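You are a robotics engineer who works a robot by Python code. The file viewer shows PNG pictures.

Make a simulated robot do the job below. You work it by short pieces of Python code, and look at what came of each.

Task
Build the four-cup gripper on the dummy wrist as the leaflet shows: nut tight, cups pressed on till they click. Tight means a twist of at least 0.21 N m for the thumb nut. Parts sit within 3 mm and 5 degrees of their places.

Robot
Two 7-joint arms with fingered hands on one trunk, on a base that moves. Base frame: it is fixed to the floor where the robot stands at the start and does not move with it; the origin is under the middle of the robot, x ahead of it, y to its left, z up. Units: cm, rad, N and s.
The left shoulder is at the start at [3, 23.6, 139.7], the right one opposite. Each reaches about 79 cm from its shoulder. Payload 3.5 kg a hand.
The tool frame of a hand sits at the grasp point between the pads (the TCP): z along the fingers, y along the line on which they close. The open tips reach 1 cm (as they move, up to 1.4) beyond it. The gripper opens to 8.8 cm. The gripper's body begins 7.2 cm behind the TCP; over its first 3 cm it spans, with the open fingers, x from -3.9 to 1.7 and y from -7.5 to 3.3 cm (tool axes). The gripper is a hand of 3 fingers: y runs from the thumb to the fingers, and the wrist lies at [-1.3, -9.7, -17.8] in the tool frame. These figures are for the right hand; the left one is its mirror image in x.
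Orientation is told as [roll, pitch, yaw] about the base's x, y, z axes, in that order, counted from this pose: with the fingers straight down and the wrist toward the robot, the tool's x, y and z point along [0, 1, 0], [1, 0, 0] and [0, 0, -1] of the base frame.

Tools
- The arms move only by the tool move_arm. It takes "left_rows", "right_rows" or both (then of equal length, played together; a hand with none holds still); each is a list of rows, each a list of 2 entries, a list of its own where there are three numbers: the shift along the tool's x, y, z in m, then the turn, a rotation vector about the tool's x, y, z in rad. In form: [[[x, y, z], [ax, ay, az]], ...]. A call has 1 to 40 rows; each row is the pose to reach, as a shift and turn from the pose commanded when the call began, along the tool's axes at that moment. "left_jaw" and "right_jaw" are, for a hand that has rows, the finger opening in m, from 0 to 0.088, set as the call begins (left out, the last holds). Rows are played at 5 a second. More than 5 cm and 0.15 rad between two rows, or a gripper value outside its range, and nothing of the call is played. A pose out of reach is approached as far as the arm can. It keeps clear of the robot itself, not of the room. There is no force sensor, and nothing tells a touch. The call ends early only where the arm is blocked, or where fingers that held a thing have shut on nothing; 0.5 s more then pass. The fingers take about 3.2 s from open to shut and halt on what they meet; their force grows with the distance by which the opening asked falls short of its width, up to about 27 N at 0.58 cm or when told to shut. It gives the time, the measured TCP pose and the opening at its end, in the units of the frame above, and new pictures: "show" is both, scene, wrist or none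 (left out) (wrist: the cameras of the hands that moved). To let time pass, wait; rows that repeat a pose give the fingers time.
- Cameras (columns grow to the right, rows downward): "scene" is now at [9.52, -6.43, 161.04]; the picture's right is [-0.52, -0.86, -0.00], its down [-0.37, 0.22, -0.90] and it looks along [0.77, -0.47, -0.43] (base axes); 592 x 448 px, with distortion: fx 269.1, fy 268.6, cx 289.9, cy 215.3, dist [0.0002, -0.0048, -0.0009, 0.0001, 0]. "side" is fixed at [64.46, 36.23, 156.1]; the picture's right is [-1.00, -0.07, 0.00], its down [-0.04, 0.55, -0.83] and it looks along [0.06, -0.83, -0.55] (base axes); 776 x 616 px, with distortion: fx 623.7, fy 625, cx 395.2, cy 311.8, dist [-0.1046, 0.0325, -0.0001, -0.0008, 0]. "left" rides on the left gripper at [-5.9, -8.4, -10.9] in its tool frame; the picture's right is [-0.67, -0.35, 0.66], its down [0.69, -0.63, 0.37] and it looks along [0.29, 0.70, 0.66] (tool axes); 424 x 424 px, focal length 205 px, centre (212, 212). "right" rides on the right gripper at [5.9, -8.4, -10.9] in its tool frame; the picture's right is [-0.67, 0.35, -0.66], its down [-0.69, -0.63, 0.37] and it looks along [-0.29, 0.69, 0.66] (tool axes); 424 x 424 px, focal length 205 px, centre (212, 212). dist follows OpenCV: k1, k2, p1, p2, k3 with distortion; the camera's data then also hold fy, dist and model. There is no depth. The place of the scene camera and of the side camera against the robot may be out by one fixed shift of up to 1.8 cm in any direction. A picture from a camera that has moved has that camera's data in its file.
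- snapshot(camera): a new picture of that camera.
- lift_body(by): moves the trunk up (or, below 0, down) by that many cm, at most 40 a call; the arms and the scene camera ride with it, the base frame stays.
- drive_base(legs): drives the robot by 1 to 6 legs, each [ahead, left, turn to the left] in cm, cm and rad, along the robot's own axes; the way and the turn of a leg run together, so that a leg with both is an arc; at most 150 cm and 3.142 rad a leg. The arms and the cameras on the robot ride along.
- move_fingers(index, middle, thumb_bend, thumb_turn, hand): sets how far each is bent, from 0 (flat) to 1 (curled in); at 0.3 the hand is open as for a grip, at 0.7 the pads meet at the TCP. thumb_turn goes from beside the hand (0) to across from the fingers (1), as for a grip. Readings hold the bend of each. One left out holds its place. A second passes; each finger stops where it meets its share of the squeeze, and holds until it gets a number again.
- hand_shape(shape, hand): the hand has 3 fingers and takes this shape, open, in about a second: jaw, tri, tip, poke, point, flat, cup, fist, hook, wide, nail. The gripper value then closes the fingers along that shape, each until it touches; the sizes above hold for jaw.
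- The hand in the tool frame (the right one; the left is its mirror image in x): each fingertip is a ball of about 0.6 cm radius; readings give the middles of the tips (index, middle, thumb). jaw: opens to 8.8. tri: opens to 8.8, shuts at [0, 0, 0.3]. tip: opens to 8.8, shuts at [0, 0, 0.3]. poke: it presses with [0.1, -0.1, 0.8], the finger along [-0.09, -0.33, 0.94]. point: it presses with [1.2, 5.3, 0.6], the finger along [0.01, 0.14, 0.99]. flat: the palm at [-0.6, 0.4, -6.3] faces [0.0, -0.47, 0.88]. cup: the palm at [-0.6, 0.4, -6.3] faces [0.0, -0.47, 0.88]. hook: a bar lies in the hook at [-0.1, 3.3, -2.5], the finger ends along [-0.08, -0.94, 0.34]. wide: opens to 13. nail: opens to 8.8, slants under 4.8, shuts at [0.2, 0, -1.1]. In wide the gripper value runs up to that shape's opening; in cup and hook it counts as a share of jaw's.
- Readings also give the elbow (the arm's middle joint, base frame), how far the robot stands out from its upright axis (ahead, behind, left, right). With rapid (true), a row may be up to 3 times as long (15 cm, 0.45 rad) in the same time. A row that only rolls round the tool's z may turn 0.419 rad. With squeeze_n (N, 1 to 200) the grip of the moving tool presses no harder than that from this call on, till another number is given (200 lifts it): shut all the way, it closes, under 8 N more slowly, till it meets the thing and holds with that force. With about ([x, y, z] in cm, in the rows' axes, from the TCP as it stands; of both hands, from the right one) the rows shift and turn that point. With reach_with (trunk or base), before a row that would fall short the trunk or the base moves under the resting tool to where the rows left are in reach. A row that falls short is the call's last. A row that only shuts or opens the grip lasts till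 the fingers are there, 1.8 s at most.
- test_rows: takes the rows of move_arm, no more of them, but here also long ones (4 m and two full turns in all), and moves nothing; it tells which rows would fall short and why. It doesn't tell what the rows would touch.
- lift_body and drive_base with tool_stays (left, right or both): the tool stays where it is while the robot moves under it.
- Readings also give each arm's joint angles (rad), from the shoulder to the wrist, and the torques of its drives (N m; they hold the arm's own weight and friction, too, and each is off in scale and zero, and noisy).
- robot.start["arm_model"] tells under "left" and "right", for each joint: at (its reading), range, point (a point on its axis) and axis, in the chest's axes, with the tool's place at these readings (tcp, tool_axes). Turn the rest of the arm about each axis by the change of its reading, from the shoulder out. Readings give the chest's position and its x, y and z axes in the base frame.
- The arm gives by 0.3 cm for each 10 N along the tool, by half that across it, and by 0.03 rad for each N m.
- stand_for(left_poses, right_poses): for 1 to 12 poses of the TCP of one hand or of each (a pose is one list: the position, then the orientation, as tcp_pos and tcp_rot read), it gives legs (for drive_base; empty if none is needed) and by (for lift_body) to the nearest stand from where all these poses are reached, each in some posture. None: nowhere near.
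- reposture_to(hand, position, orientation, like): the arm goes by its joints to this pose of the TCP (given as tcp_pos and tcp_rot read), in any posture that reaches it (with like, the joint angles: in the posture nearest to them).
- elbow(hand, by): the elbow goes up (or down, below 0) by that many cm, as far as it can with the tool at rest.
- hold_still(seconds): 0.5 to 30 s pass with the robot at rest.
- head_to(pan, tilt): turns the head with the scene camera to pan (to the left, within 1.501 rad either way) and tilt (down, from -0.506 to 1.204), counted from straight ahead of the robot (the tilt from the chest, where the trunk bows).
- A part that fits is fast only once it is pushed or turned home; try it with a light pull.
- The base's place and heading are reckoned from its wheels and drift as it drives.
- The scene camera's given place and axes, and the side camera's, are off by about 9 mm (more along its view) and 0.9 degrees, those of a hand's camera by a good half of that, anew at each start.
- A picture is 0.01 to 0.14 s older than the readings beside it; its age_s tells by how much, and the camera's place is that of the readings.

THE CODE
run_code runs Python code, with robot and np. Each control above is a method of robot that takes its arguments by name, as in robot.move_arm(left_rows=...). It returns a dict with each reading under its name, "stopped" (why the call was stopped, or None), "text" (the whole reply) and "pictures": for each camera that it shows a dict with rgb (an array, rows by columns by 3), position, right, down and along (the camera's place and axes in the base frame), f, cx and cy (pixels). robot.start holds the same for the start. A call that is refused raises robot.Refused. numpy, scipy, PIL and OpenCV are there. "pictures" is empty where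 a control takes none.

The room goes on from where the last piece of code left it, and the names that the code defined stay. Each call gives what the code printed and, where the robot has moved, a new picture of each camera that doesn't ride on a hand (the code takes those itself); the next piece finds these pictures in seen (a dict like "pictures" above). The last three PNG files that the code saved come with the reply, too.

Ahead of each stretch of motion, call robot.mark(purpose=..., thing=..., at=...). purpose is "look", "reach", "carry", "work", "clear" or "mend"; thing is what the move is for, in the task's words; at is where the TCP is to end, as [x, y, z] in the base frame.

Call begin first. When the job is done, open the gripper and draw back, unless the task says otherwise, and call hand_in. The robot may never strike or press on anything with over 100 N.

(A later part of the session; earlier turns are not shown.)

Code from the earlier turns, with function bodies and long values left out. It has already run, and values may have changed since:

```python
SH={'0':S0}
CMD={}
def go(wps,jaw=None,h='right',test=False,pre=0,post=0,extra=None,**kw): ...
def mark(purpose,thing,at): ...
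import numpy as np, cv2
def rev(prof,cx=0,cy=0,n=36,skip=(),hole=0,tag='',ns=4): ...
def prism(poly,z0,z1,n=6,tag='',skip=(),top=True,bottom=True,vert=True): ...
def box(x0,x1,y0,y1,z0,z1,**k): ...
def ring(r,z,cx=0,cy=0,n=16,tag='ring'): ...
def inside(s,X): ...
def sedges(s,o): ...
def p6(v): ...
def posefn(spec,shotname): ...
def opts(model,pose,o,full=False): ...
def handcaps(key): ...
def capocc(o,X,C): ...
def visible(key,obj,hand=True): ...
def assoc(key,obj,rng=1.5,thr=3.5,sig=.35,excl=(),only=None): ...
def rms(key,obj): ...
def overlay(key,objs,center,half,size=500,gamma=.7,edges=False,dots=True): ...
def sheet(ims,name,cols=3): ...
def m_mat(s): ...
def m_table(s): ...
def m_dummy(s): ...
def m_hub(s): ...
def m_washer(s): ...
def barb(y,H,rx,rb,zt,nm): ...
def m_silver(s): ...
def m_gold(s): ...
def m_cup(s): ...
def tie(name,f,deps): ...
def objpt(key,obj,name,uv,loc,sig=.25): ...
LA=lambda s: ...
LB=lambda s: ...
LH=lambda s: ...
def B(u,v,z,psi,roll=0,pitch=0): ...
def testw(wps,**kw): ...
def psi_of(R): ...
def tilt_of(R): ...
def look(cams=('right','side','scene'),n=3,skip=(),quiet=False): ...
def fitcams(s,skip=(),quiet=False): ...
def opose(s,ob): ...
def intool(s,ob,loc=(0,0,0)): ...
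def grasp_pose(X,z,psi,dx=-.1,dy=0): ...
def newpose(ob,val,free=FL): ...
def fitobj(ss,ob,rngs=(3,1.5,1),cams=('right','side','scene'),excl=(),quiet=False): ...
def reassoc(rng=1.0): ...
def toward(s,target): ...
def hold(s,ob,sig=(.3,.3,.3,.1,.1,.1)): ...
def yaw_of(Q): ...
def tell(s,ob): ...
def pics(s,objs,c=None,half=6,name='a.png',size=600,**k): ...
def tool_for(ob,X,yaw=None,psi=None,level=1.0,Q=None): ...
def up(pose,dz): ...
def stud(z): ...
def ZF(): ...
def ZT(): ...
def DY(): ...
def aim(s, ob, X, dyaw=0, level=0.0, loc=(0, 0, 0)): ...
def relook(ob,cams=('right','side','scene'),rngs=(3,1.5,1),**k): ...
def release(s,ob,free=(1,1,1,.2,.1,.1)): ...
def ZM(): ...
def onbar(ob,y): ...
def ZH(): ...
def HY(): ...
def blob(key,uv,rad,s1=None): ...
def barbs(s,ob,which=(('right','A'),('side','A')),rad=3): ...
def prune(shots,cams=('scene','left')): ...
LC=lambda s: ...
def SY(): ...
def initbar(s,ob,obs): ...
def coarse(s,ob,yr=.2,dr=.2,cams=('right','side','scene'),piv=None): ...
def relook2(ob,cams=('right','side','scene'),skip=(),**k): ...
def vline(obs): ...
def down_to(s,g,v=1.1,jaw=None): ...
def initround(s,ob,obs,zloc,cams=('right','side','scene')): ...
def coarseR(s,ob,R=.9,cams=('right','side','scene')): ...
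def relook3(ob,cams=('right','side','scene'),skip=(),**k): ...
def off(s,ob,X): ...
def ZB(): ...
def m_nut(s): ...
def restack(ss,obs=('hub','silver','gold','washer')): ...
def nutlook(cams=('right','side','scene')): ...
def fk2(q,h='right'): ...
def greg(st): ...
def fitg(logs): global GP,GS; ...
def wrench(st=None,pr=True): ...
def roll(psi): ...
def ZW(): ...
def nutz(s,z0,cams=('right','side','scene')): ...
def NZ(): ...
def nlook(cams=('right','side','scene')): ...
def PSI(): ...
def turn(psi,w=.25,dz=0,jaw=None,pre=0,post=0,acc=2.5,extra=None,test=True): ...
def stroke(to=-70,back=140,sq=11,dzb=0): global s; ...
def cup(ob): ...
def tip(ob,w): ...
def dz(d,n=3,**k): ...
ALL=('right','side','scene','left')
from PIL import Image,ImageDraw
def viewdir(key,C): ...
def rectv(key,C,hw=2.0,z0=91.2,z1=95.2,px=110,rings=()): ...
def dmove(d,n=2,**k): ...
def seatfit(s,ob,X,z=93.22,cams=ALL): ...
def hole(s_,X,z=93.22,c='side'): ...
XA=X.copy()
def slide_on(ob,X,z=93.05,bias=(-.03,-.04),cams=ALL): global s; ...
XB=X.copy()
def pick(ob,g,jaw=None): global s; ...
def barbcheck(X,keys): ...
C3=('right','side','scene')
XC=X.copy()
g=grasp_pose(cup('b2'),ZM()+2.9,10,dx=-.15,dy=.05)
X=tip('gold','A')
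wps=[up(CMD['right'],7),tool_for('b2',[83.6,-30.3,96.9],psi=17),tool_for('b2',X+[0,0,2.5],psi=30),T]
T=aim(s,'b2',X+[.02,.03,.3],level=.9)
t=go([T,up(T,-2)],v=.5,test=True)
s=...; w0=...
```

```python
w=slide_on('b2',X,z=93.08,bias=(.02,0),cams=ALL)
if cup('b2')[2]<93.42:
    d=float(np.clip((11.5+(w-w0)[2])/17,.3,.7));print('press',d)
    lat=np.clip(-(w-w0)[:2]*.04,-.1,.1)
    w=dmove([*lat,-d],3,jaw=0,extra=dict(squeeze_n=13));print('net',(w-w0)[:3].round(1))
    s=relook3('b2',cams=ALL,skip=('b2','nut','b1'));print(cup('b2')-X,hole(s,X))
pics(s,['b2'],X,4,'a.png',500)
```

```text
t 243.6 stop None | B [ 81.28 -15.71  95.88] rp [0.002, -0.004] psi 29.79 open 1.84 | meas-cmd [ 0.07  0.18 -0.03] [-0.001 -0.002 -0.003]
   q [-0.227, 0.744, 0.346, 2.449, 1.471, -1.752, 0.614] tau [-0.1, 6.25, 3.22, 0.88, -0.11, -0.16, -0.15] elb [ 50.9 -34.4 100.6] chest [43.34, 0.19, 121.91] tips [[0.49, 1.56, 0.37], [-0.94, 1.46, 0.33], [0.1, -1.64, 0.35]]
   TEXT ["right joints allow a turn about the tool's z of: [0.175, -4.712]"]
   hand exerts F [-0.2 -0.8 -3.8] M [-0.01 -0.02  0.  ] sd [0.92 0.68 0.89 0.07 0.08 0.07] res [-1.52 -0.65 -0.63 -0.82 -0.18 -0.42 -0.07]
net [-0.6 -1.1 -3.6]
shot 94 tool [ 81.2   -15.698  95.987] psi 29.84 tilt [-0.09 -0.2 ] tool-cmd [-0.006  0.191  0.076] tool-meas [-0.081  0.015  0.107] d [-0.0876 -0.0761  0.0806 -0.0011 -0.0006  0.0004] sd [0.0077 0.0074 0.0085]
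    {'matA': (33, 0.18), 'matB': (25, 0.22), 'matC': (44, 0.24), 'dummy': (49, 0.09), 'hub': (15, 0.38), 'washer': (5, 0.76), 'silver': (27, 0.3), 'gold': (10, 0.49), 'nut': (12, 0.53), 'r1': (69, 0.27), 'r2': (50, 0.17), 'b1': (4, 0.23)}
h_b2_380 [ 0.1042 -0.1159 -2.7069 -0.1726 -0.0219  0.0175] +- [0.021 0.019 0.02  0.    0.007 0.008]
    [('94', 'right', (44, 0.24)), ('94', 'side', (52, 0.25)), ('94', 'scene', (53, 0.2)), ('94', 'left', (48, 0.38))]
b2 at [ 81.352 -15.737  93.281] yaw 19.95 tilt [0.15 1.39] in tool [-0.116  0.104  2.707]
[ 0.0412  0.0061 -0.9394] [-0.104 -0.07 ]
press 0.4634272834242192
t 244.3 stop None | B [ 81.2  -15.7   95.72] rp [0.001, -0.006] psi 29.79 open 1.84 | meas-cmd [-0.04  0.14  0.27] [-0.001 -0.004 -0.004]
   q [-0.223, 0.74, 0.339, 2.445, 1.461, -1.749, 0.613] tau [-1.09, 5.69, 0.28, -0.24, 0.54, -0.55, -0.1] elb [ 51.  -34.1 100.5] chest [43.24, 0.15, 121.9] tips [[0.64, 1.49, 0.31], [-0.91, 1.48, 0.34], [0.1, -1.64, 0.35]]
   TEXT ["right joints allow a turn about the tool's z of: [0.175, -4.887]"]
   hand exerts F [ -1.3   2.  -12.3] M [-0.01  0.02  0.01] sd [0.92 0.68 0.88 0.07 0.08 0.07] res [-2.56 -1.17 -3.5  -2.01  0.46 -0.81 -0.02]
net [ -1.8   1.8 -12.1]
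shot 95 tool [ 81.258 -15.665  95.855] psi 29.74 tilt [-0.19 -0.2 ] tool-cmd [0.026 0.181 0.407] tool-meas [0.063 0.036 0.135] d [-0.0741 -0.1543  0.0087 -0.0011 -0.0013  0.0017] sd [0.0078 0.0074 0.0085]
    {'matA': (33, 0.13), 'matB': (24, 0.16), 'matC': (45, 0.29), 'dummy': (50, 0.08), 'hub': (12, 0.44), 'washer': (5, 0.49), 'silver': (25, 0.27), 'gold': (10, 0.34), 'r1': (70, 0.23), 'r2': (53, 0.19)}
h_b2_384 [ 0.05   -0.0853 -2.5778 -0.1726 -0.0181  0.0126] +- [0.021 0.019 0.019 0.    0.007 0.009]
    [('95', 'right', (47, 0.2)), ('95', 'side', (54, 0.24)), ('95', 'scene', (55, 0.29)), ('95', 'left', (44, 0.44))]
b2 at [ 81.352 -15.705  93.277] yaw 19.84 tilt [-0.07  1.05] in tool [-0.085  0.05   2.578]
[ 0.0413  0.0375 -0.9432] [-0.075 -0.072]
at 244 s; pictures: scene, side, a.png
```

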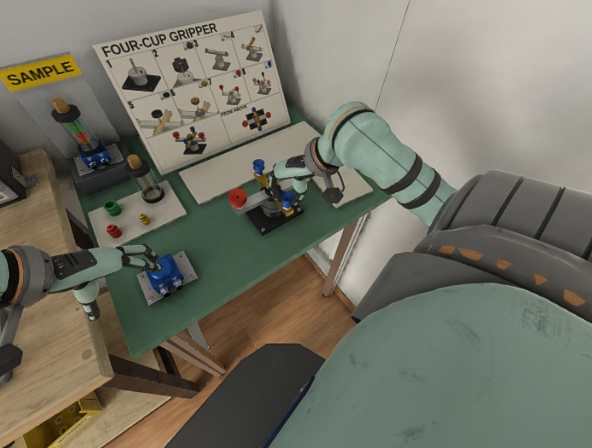

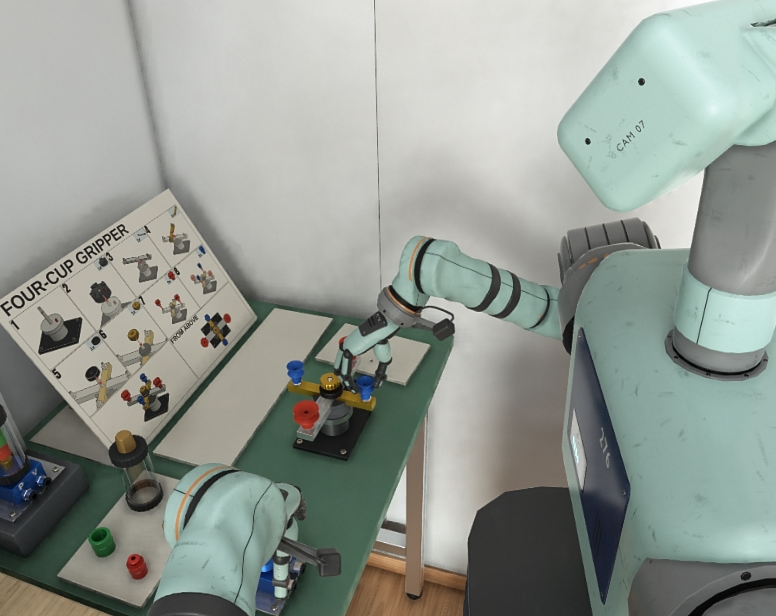

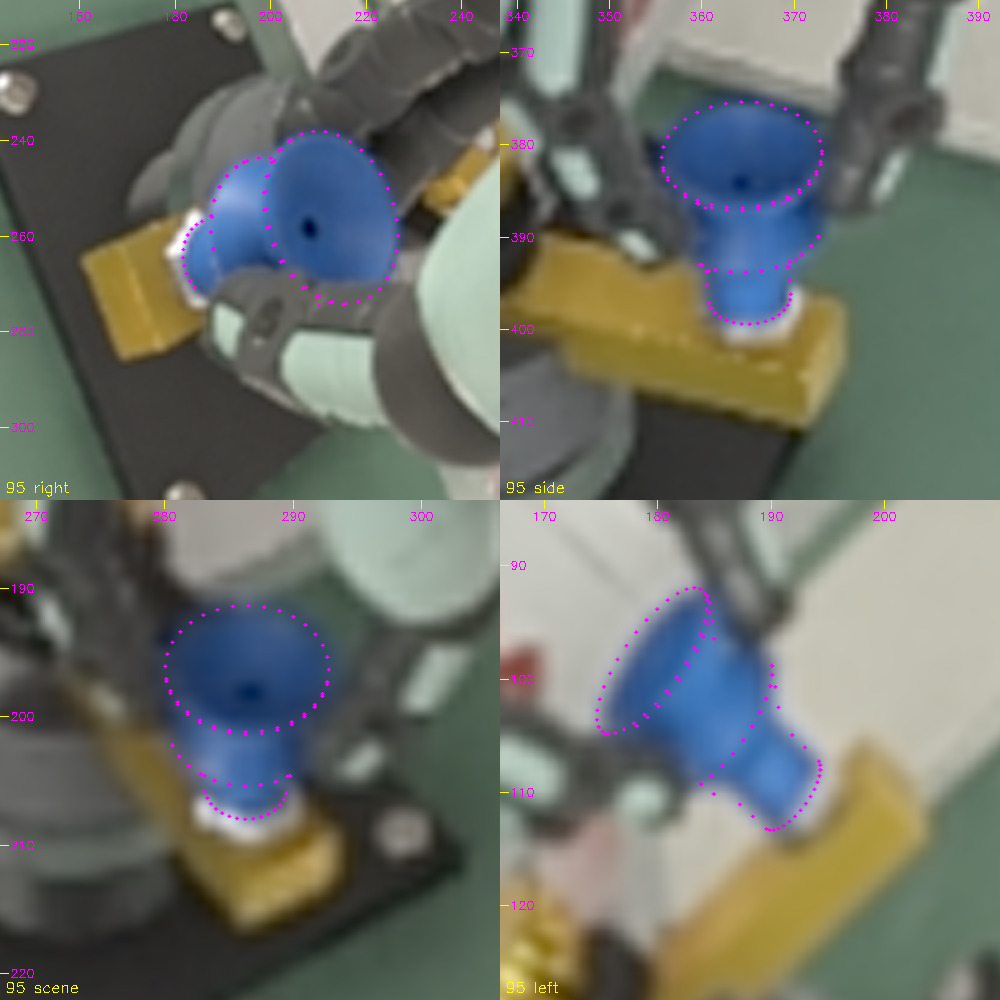

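```python
w=dmove([0,0,.77],4);print('net',(w-w0)[:3].round(1))
s=relook3('b2',cams=ALL,skip=('b2','nut','b1'));print(cup('b2')-X,hole(s,X))
sheet([rectv((s_,c),X,hw=2.4,z0=91.4,z1=97.8,px=70,rings=[(.67,93.25,'cyan'),(1.27,96.26,'cyan')]) for c in('side','right') for s_ in('94','95','96')],'a.png',3)
```

```text
t 245.2 stop None | B [ 81.12 -15.74  96.04] rp [0.001, -0.002] psi 29.79 open 1.78 | meas-cmd [-0.11  0.11 -0.18] [-0.002 -0.    -0.003]
   q [-0.222, 0.74, 0.347, 2.449, 1.477, -1.766, 0.621] tau [1.44, 6.75, 4.96, 1.8, -0.35, 0.15, -0.16] elb [ 50.7 -33.9 100.5] chest [43.35, -0.03, 121.92] tips [[0.64, 1.49, 0.31], [-0.91, 1.48, 0.34], [0.1, -1.64, 0.35]]
   TEXT ["right joints allow a turn about the tool's z of: [0.175, -4.712]"]
   hand exerts F [ 0.4 -2.   2.3] M [-0.01 -0.03  0.02] sd [0.92 0.68 0.89 0.07 0.08 0.07] res [-0.01 -0.14  1.1   0.13 -0.42 -0.11 -0.08]
net [-0.1 -2.3  2.4]
shot 96 tool [ 81.255 -15.697  95.994] psi 29.76 tilt [ 0.03 -0.14] tool-cmd [ 0.023  0.149 -0.224] tool-meas [ 0.133  0.042 -0.046] d [ 0.0593 -0.1057 -0.0088  0.0004 -0.002   0.0012] sd [0.0076 0.0074 0.0086]
    {'matA': (33, 0.17), 'matB': (26, 0.2), 'matC': (44, 0.22), 'dummy': (46, 0.08), 'hub': (10, 0.32), 'washer': (4, 0.37), 'silver': (26, 0.26), 'gold': (11, 0.56), 'r1': (69, 0.25), 'r2': (50, 0.18)}
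h_b2_388 [ 0.0856 -0.0672 -2.7486 -0.1726 -0.0137  0.0175] +- [0.02  0.02  0.021 0.    0.007 0.008]
    [('96', 'right', (43, 0.23)), ('96', 'side', (48, 0.16)), ('96', 'scene', (49, 0.25)), ('96', 'left', (44, 0.38))]
b2 at [ 81.362 -15.707  93.245] yaw 19.87 tilt [0.51 1.04] in tool [-0.067  0.086  2.749]
[ 0.0507  0.0364 -0.9749] [-0.075 -0.072]
at 245 s; pictures: scene, side, a.png
```

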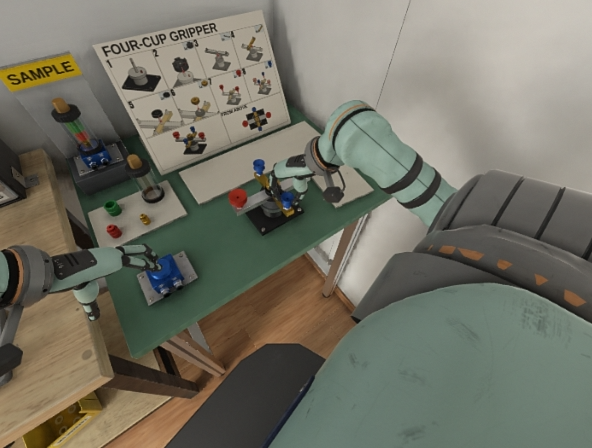

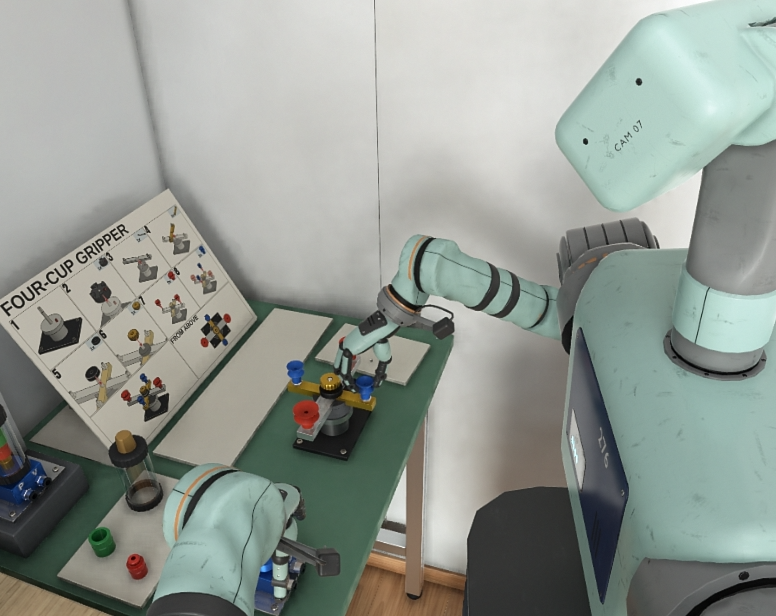

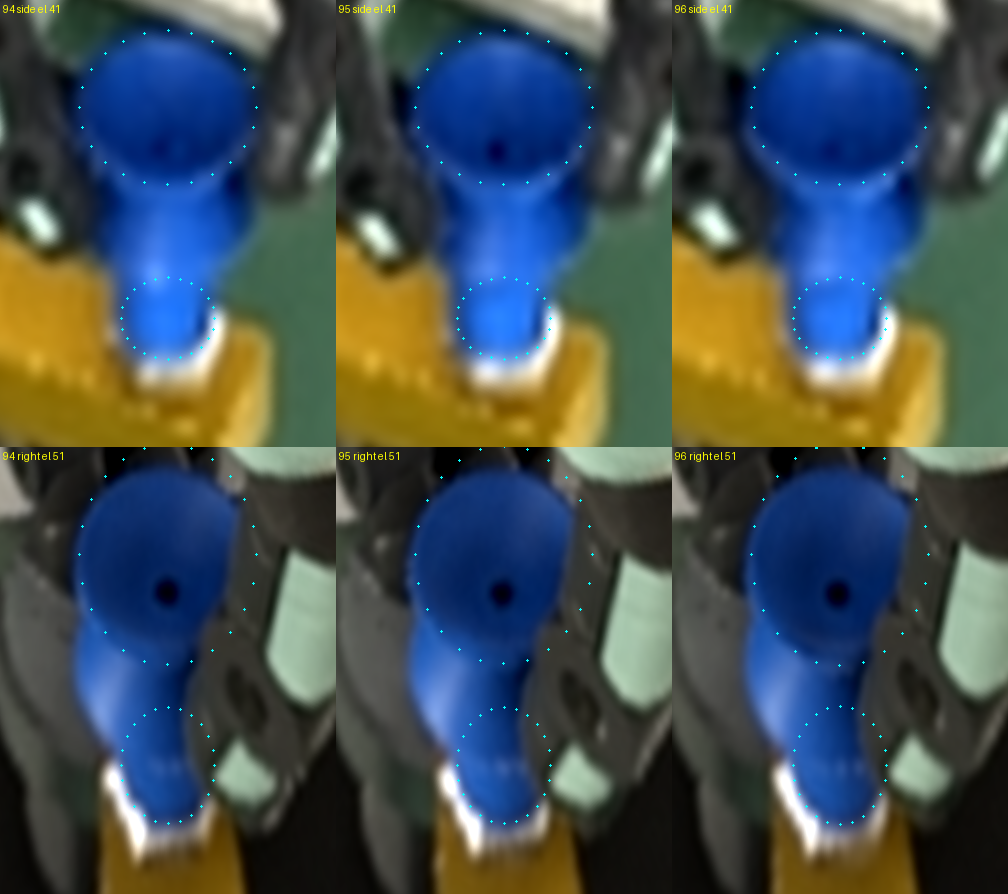

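```python
XD=X.copy()
E=B(79.5,-21,108,5)
wps=[up(CMD['right'],5),E]
t=go(wps,test=True)
if 'every row' in t:
    mark('clear','blue cup',E[0])
    go([],jaw=3.5,pre=1)
    release(s,'b2')
    go(wps)
    s=look(ALL)
    for ob,X_ in(('r1',XA),('r2',XB),('b1',XC),('b2',XD)):
        seatfit(s,ob,X_,cams=C3);print(hole(s,X_))
    print({ob:rms((s,'right'),ob) for ob in('hub','silver','gold','washer','nut')})
    pics(s,[],np.array([87,-16,93.]),12,'a.png',750)
    Image.fromarray(np.clip(SH[s]['right']['rgb'],0,255).astype(np.uint8)).resize((1272,1272),Image.LANCZOS).save('b.png')
```

```text
7 rows: right hand would fall short: row 5, 6, 7 (row 5: joint 1, 4 at its end (1 is at the shoulder); short by 0.3 cm and 0.017 rad; the last pose is in reach with the trunk moved by 5.0 cm; with reach_with the robot looks for a place from which the rows are in reach)
right fingertips at the last pose, as now bent (base frame): [[74.1, -38.3, 107.6], [73.9, -39.7, 107.6], [71.0, -38.3, 107.6]]
at 245 s; pictures: scene, side
```

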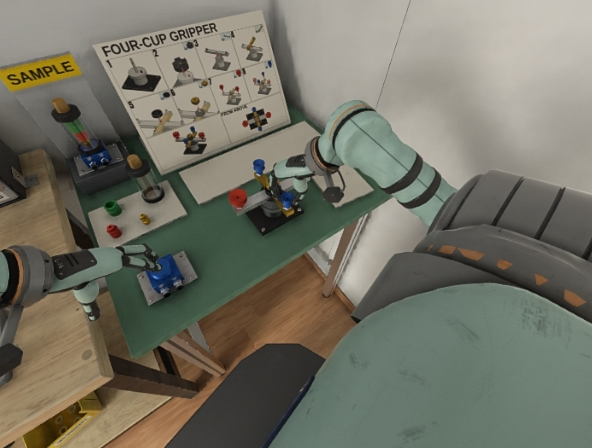

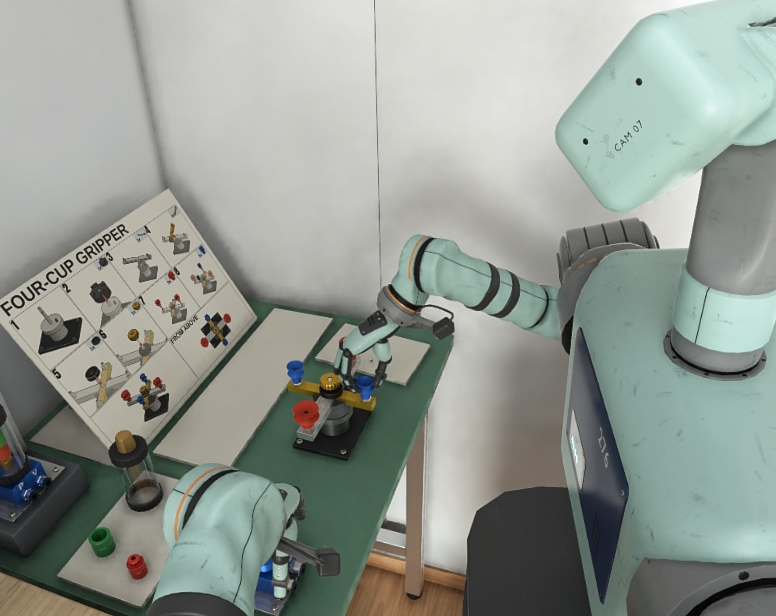

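```python
ok=None
for e in[(80,-27,107,10),(82,-27,107,15),(83,-29,108,10),(85,-30,108,10)]:
    E=B(*e);wps=[up(CMD['right'],4.5),E]
    if 'every row' in go(wps,test=True): ok=e;break
print(ok)
if ok:
    mark('clear','blue cup',E[0])
    go([],jaw=3.5,pre=1)
    release(s,'b2')
    go(wps,jaw=5.5)
    s=look(ALL)
    for ob,X_ in(('r1',XA),('r2',XB),('b1',XC),('b2',XD)):
        seatfit(s,ob,X_,cams=C3);print(hole(s,X_))
    print({ob:rms((s,'right'),ob) for ob in('hub','silver','gold','washer','nut')})
    pics(s,[],np.array([87,-16,93.]),12,'a.png',750)
    Image.fromarray(np.clip(SH[s]['right']['rgb'],0,255).astype(np.uint8)).resize((1272,1272),Image.LANCZOS).save('b.png')
```

```text
7 rows: every row is in reach
right fingertips at the last pose, as now bent (base frame): [[73.2, -44.1, 106.6], [73.1, -45.6, 106.6], [70.0, -44.4, 106.6]]
(80, -27, 107, 10)
t 246.5 stop None | B [ 81.33 -15.67  96.12] rp [0.001, -0.002] psi 29.79 open 3.23 | meas-cmd [ 0.1   0.18 -0.1 ] [-0.002 -0.    -0.003]
   q [-0.22, 0.745, 0.349, 2.452, 1.482, -1.768, 0.625] tau [1.71, 6.91, 3.79, 1.45, 0.09, 0.3, -0.04] elb [ 51.1 -34.1 100.6] chest [43.3, -0.07, 121.94] tips [[0.47, 2.39, 0.35], [-0.85, 2.23, 0.3], [0.0, -2.36, 0.34]]
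   TEXT ["right joints allow a turn about the tool's z of: [0.175, -4.712]"]
t 248.3 stop None | B [ 80.19 -26.77 106.78] rp [-0.001, 0.001] psi 10.26 open 5.7 | meas-cmd [ 0.19  0.23 -0.22] [-0.001  0.001  0.004]
   q [-0.403, 0.995, 0.892, 2.407, 1.864, -1.888, 0.916] tau [0.05, 9.12, 4.4, 0.03, -0.08, 0.2, -0.03] elb [ 49.1 -40.  109. ] chest [43.34, 0.02, 121.88] tips [[0.45, 3.28, 0.44], [-0.88, 3.23, 0.3], [0.01, -3.41, 0.18]]
   TEXT ["right joints allow a turn about the tool's z of: [1.396, -1.571]"]
shot 97 tool [ 80.149 -26.756 106.71 ] psi 10.26 tilt [-0.05 -0.15] tool-cmd [ 0.149  0.244 -0.29 ] tool-meas [-0.045  0.013 -0.07 ] d [ 0.0516 -0.0656 -0.0304  0.0011 -0.0012  0.0006] sd [0.0103 0.0084 0.0123]
    {'matA': (46, 0.21), 'matB': (27, 0.09), 'matC': (50, 0.13), 'matT': (35, 0.27), 'dummy': (44, 0.15), 'hub': (33, 0.32), 'washer': (33, 0.4), 'silver': (45, 0.17), 'gold': (31, 0.21), 'nut': (55, 0.46), 'r1': (66, 0.48), 'r2': (60, 0.29), 'b1': (69, 0.3), 'b2': (62, 0.33)}
o_r1_393 [87.2872 -7.7745 93.1807  0.      0.002  -0.0097] +- [0.021 0.021 0.013 0.    0.008 0.007]
    [('97', 'right', (62, 0.25)), ('97', 'side', (68, 0.13)), ('97', 'scene', (61, 0.16))]
r1 [87.287 -7.775 93.181] off [ 0.085 -0.026 -0.952] tilt [-0.55 -0.11] in tool [17.37 10.39 13.58]
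[-0.028 -0.006]
o_r2_394 [ 86.8812 -24.0667  93.2512   0.       0.0147  -0.0206] +- [0.028 0.032 0.023 0.    0.012 0.01 ]
    [('97', 'right', (56, 0.3)), ('97', 'side', (72, 0.13)), ('97', 'scene', (70, 0.23))]
r2 [ 86.881 -24.067  93.251] off [ 0.023  0.068 -0.88 ] tilt [-1.18 -0.84] in tool [ 1.41  7.09 13.47]
[ 0.002 -0.03 ]
o_b1_395 [ 92.779  -16.1054  93.199    0.       0.0124  -0.0138] +- [0.032 0.028 0.022 0.    0.013 0.014]
    [('97', 'right', (68, 0.26)), ('97', 'side', (68, 0.11)), ('97', 'scene', (71, 0.19))]
b1 [ 92.779 -16.105  93.199] off [ 0.071  0.037 -1.015] tilt [-0.79 -0.71] in tool [ 8.2  14.31 13.55]
[-0.022 -0.037]
o_b2_396 [ 81.3154 -15.6977  93.2876   0.       0.0022   0.0184] +- [0.021 0.024 0.021 0.    0.01  0.008]
    [('97', 'right', (63, 0.28)), ('97', 'side', (66, 0.25)), ('97', 'scene', (73, 0.19))]
b2 [ 81.315 -15.698  93.288] off [ 0.004  0.045 -0.933] tilt [ 1.05 -0.12] in tool [10.64  3.1  13.45]
[-0.075 -0.072]
{'hub': (33, 0.32), 'silver': (45, 0.17), 'gold': (31, 0.21), 'washer': (33, 0.4), 'nut': (55, 0.46)}
at 248 s; pictures: scene, side, a.png, b.png
```

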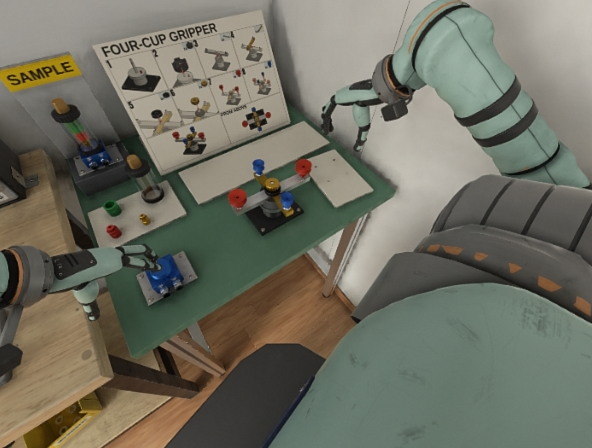

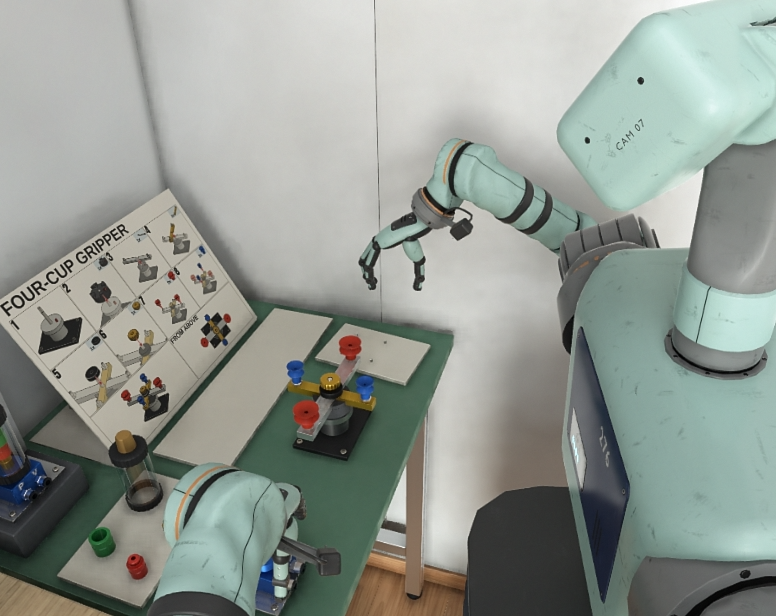

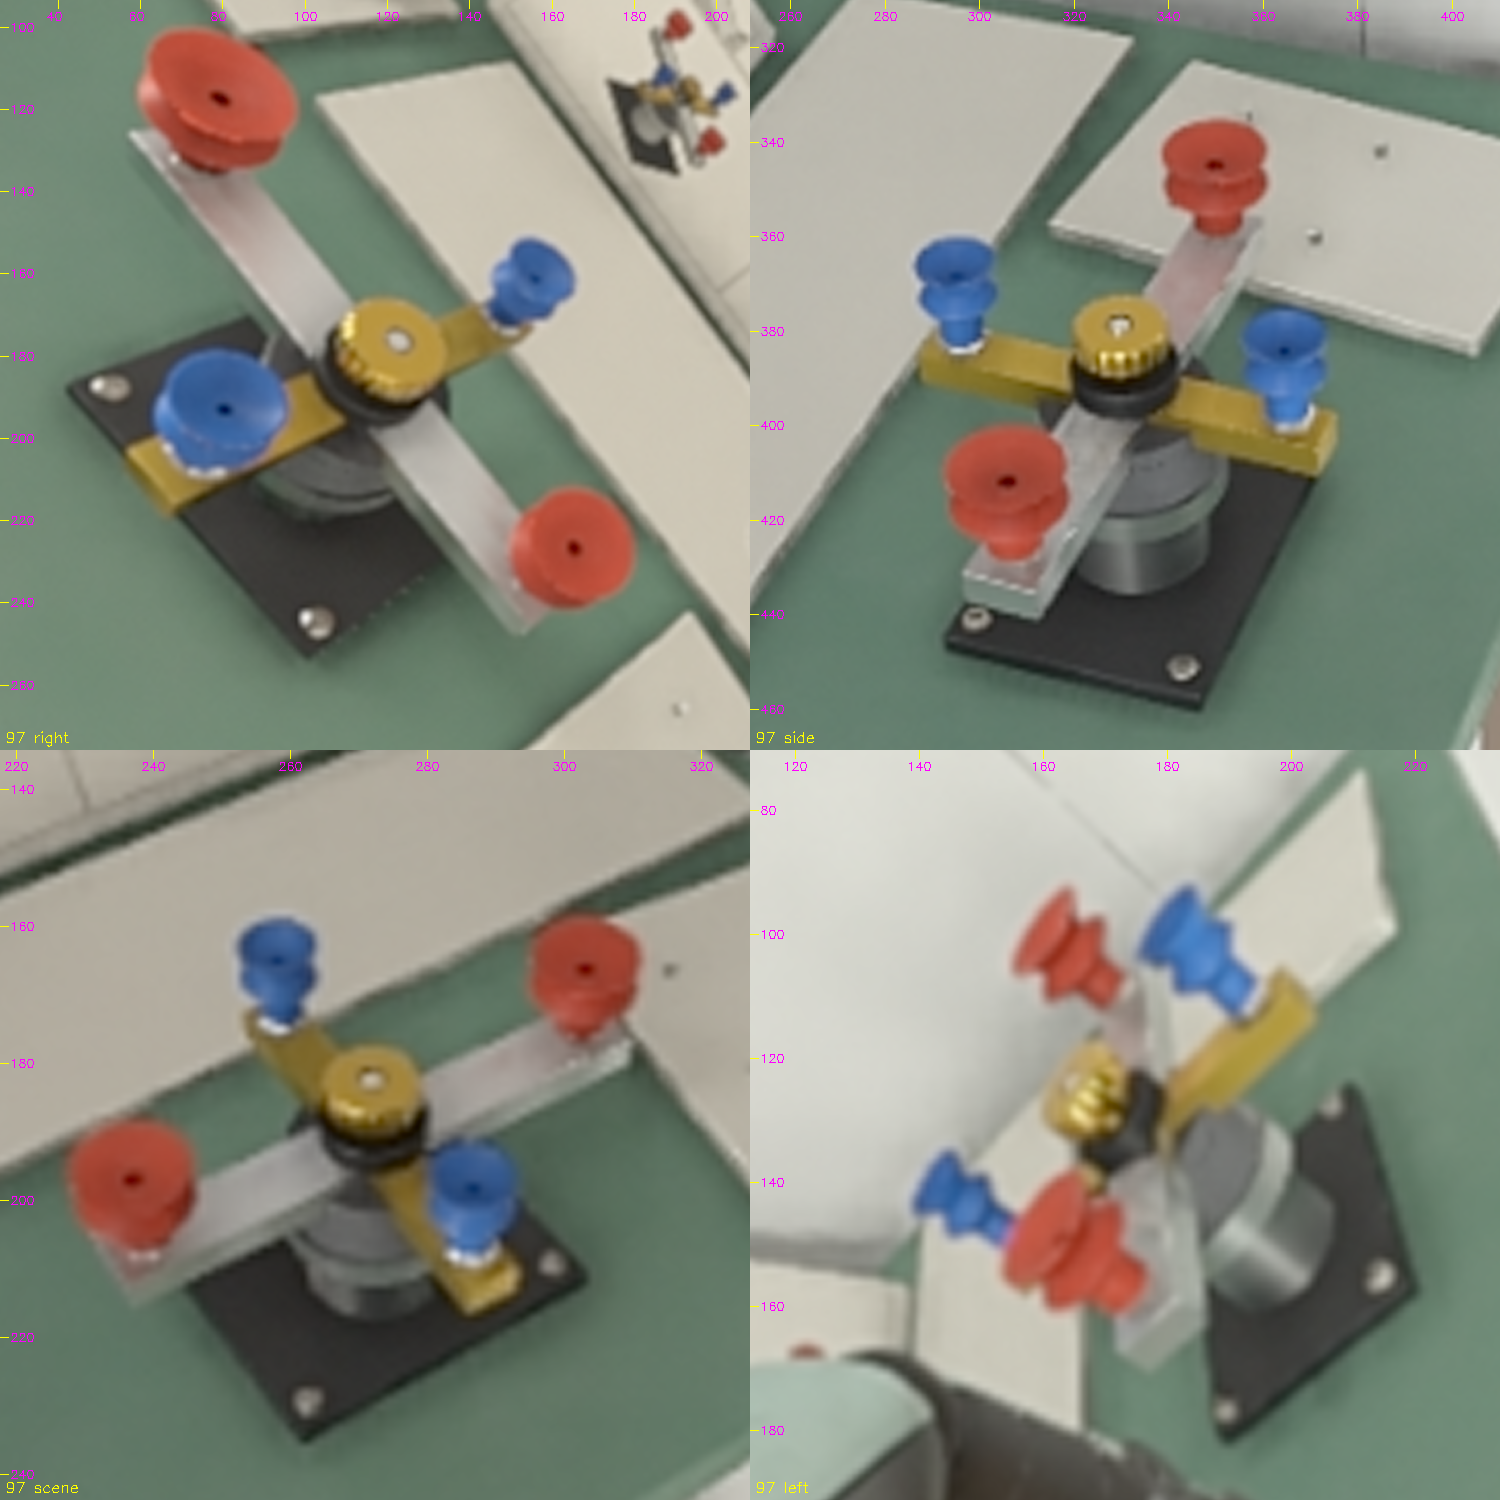

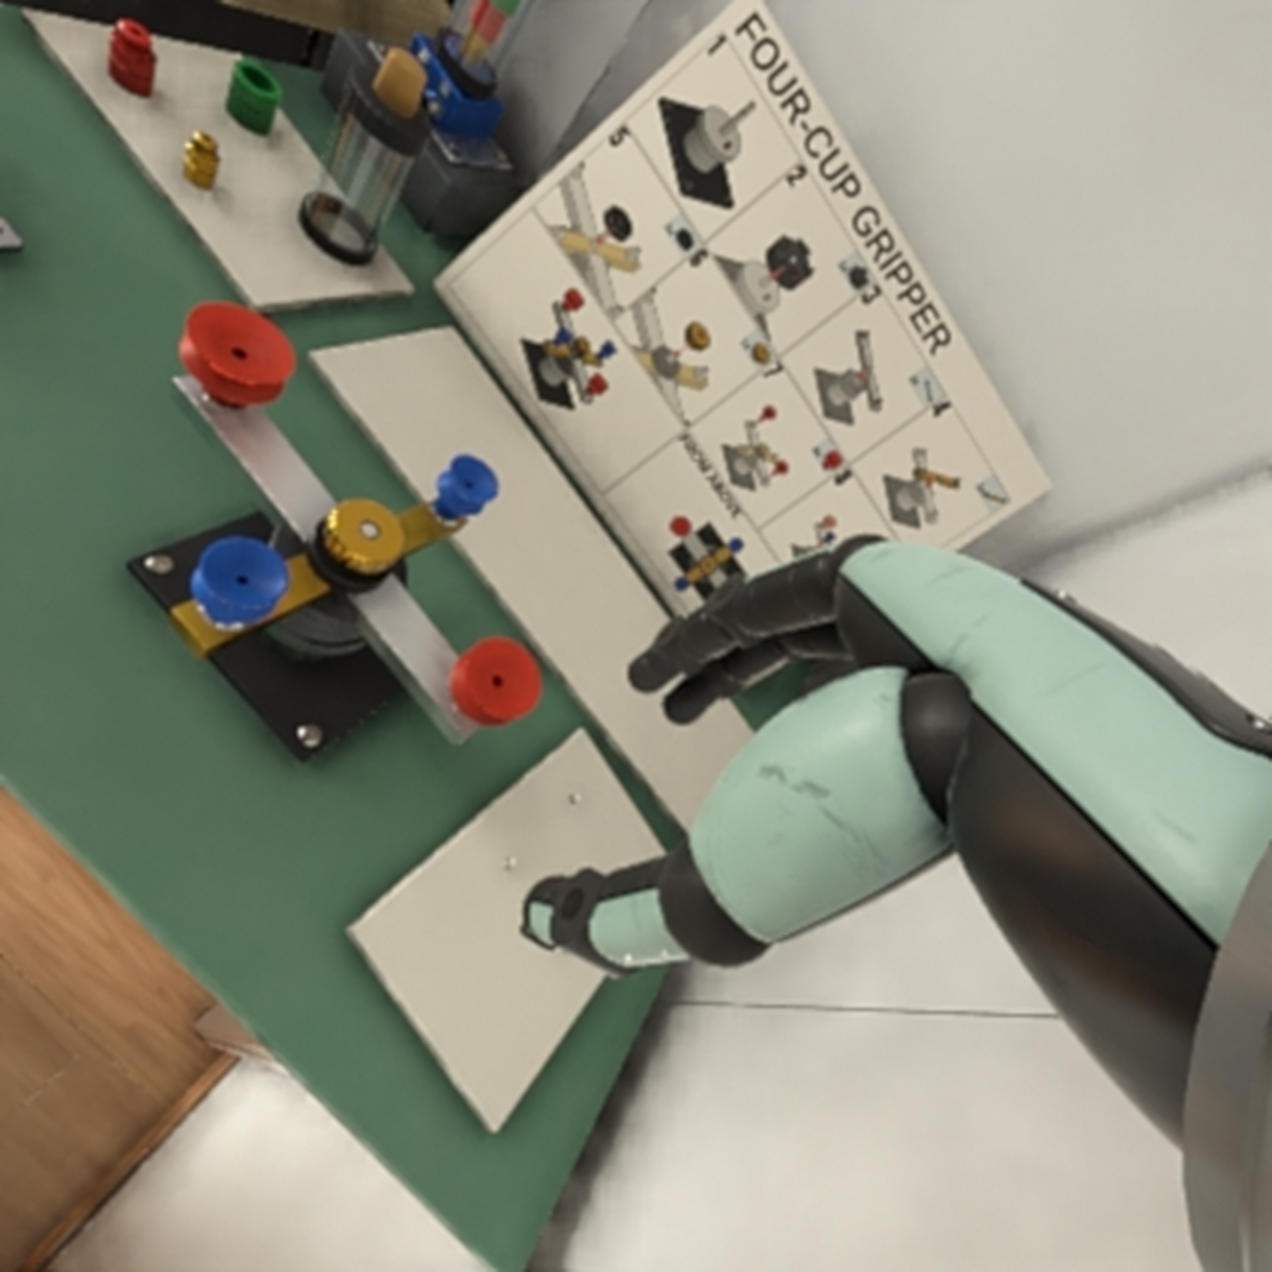

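Request:
hand_in()

```text
Handed in.
```

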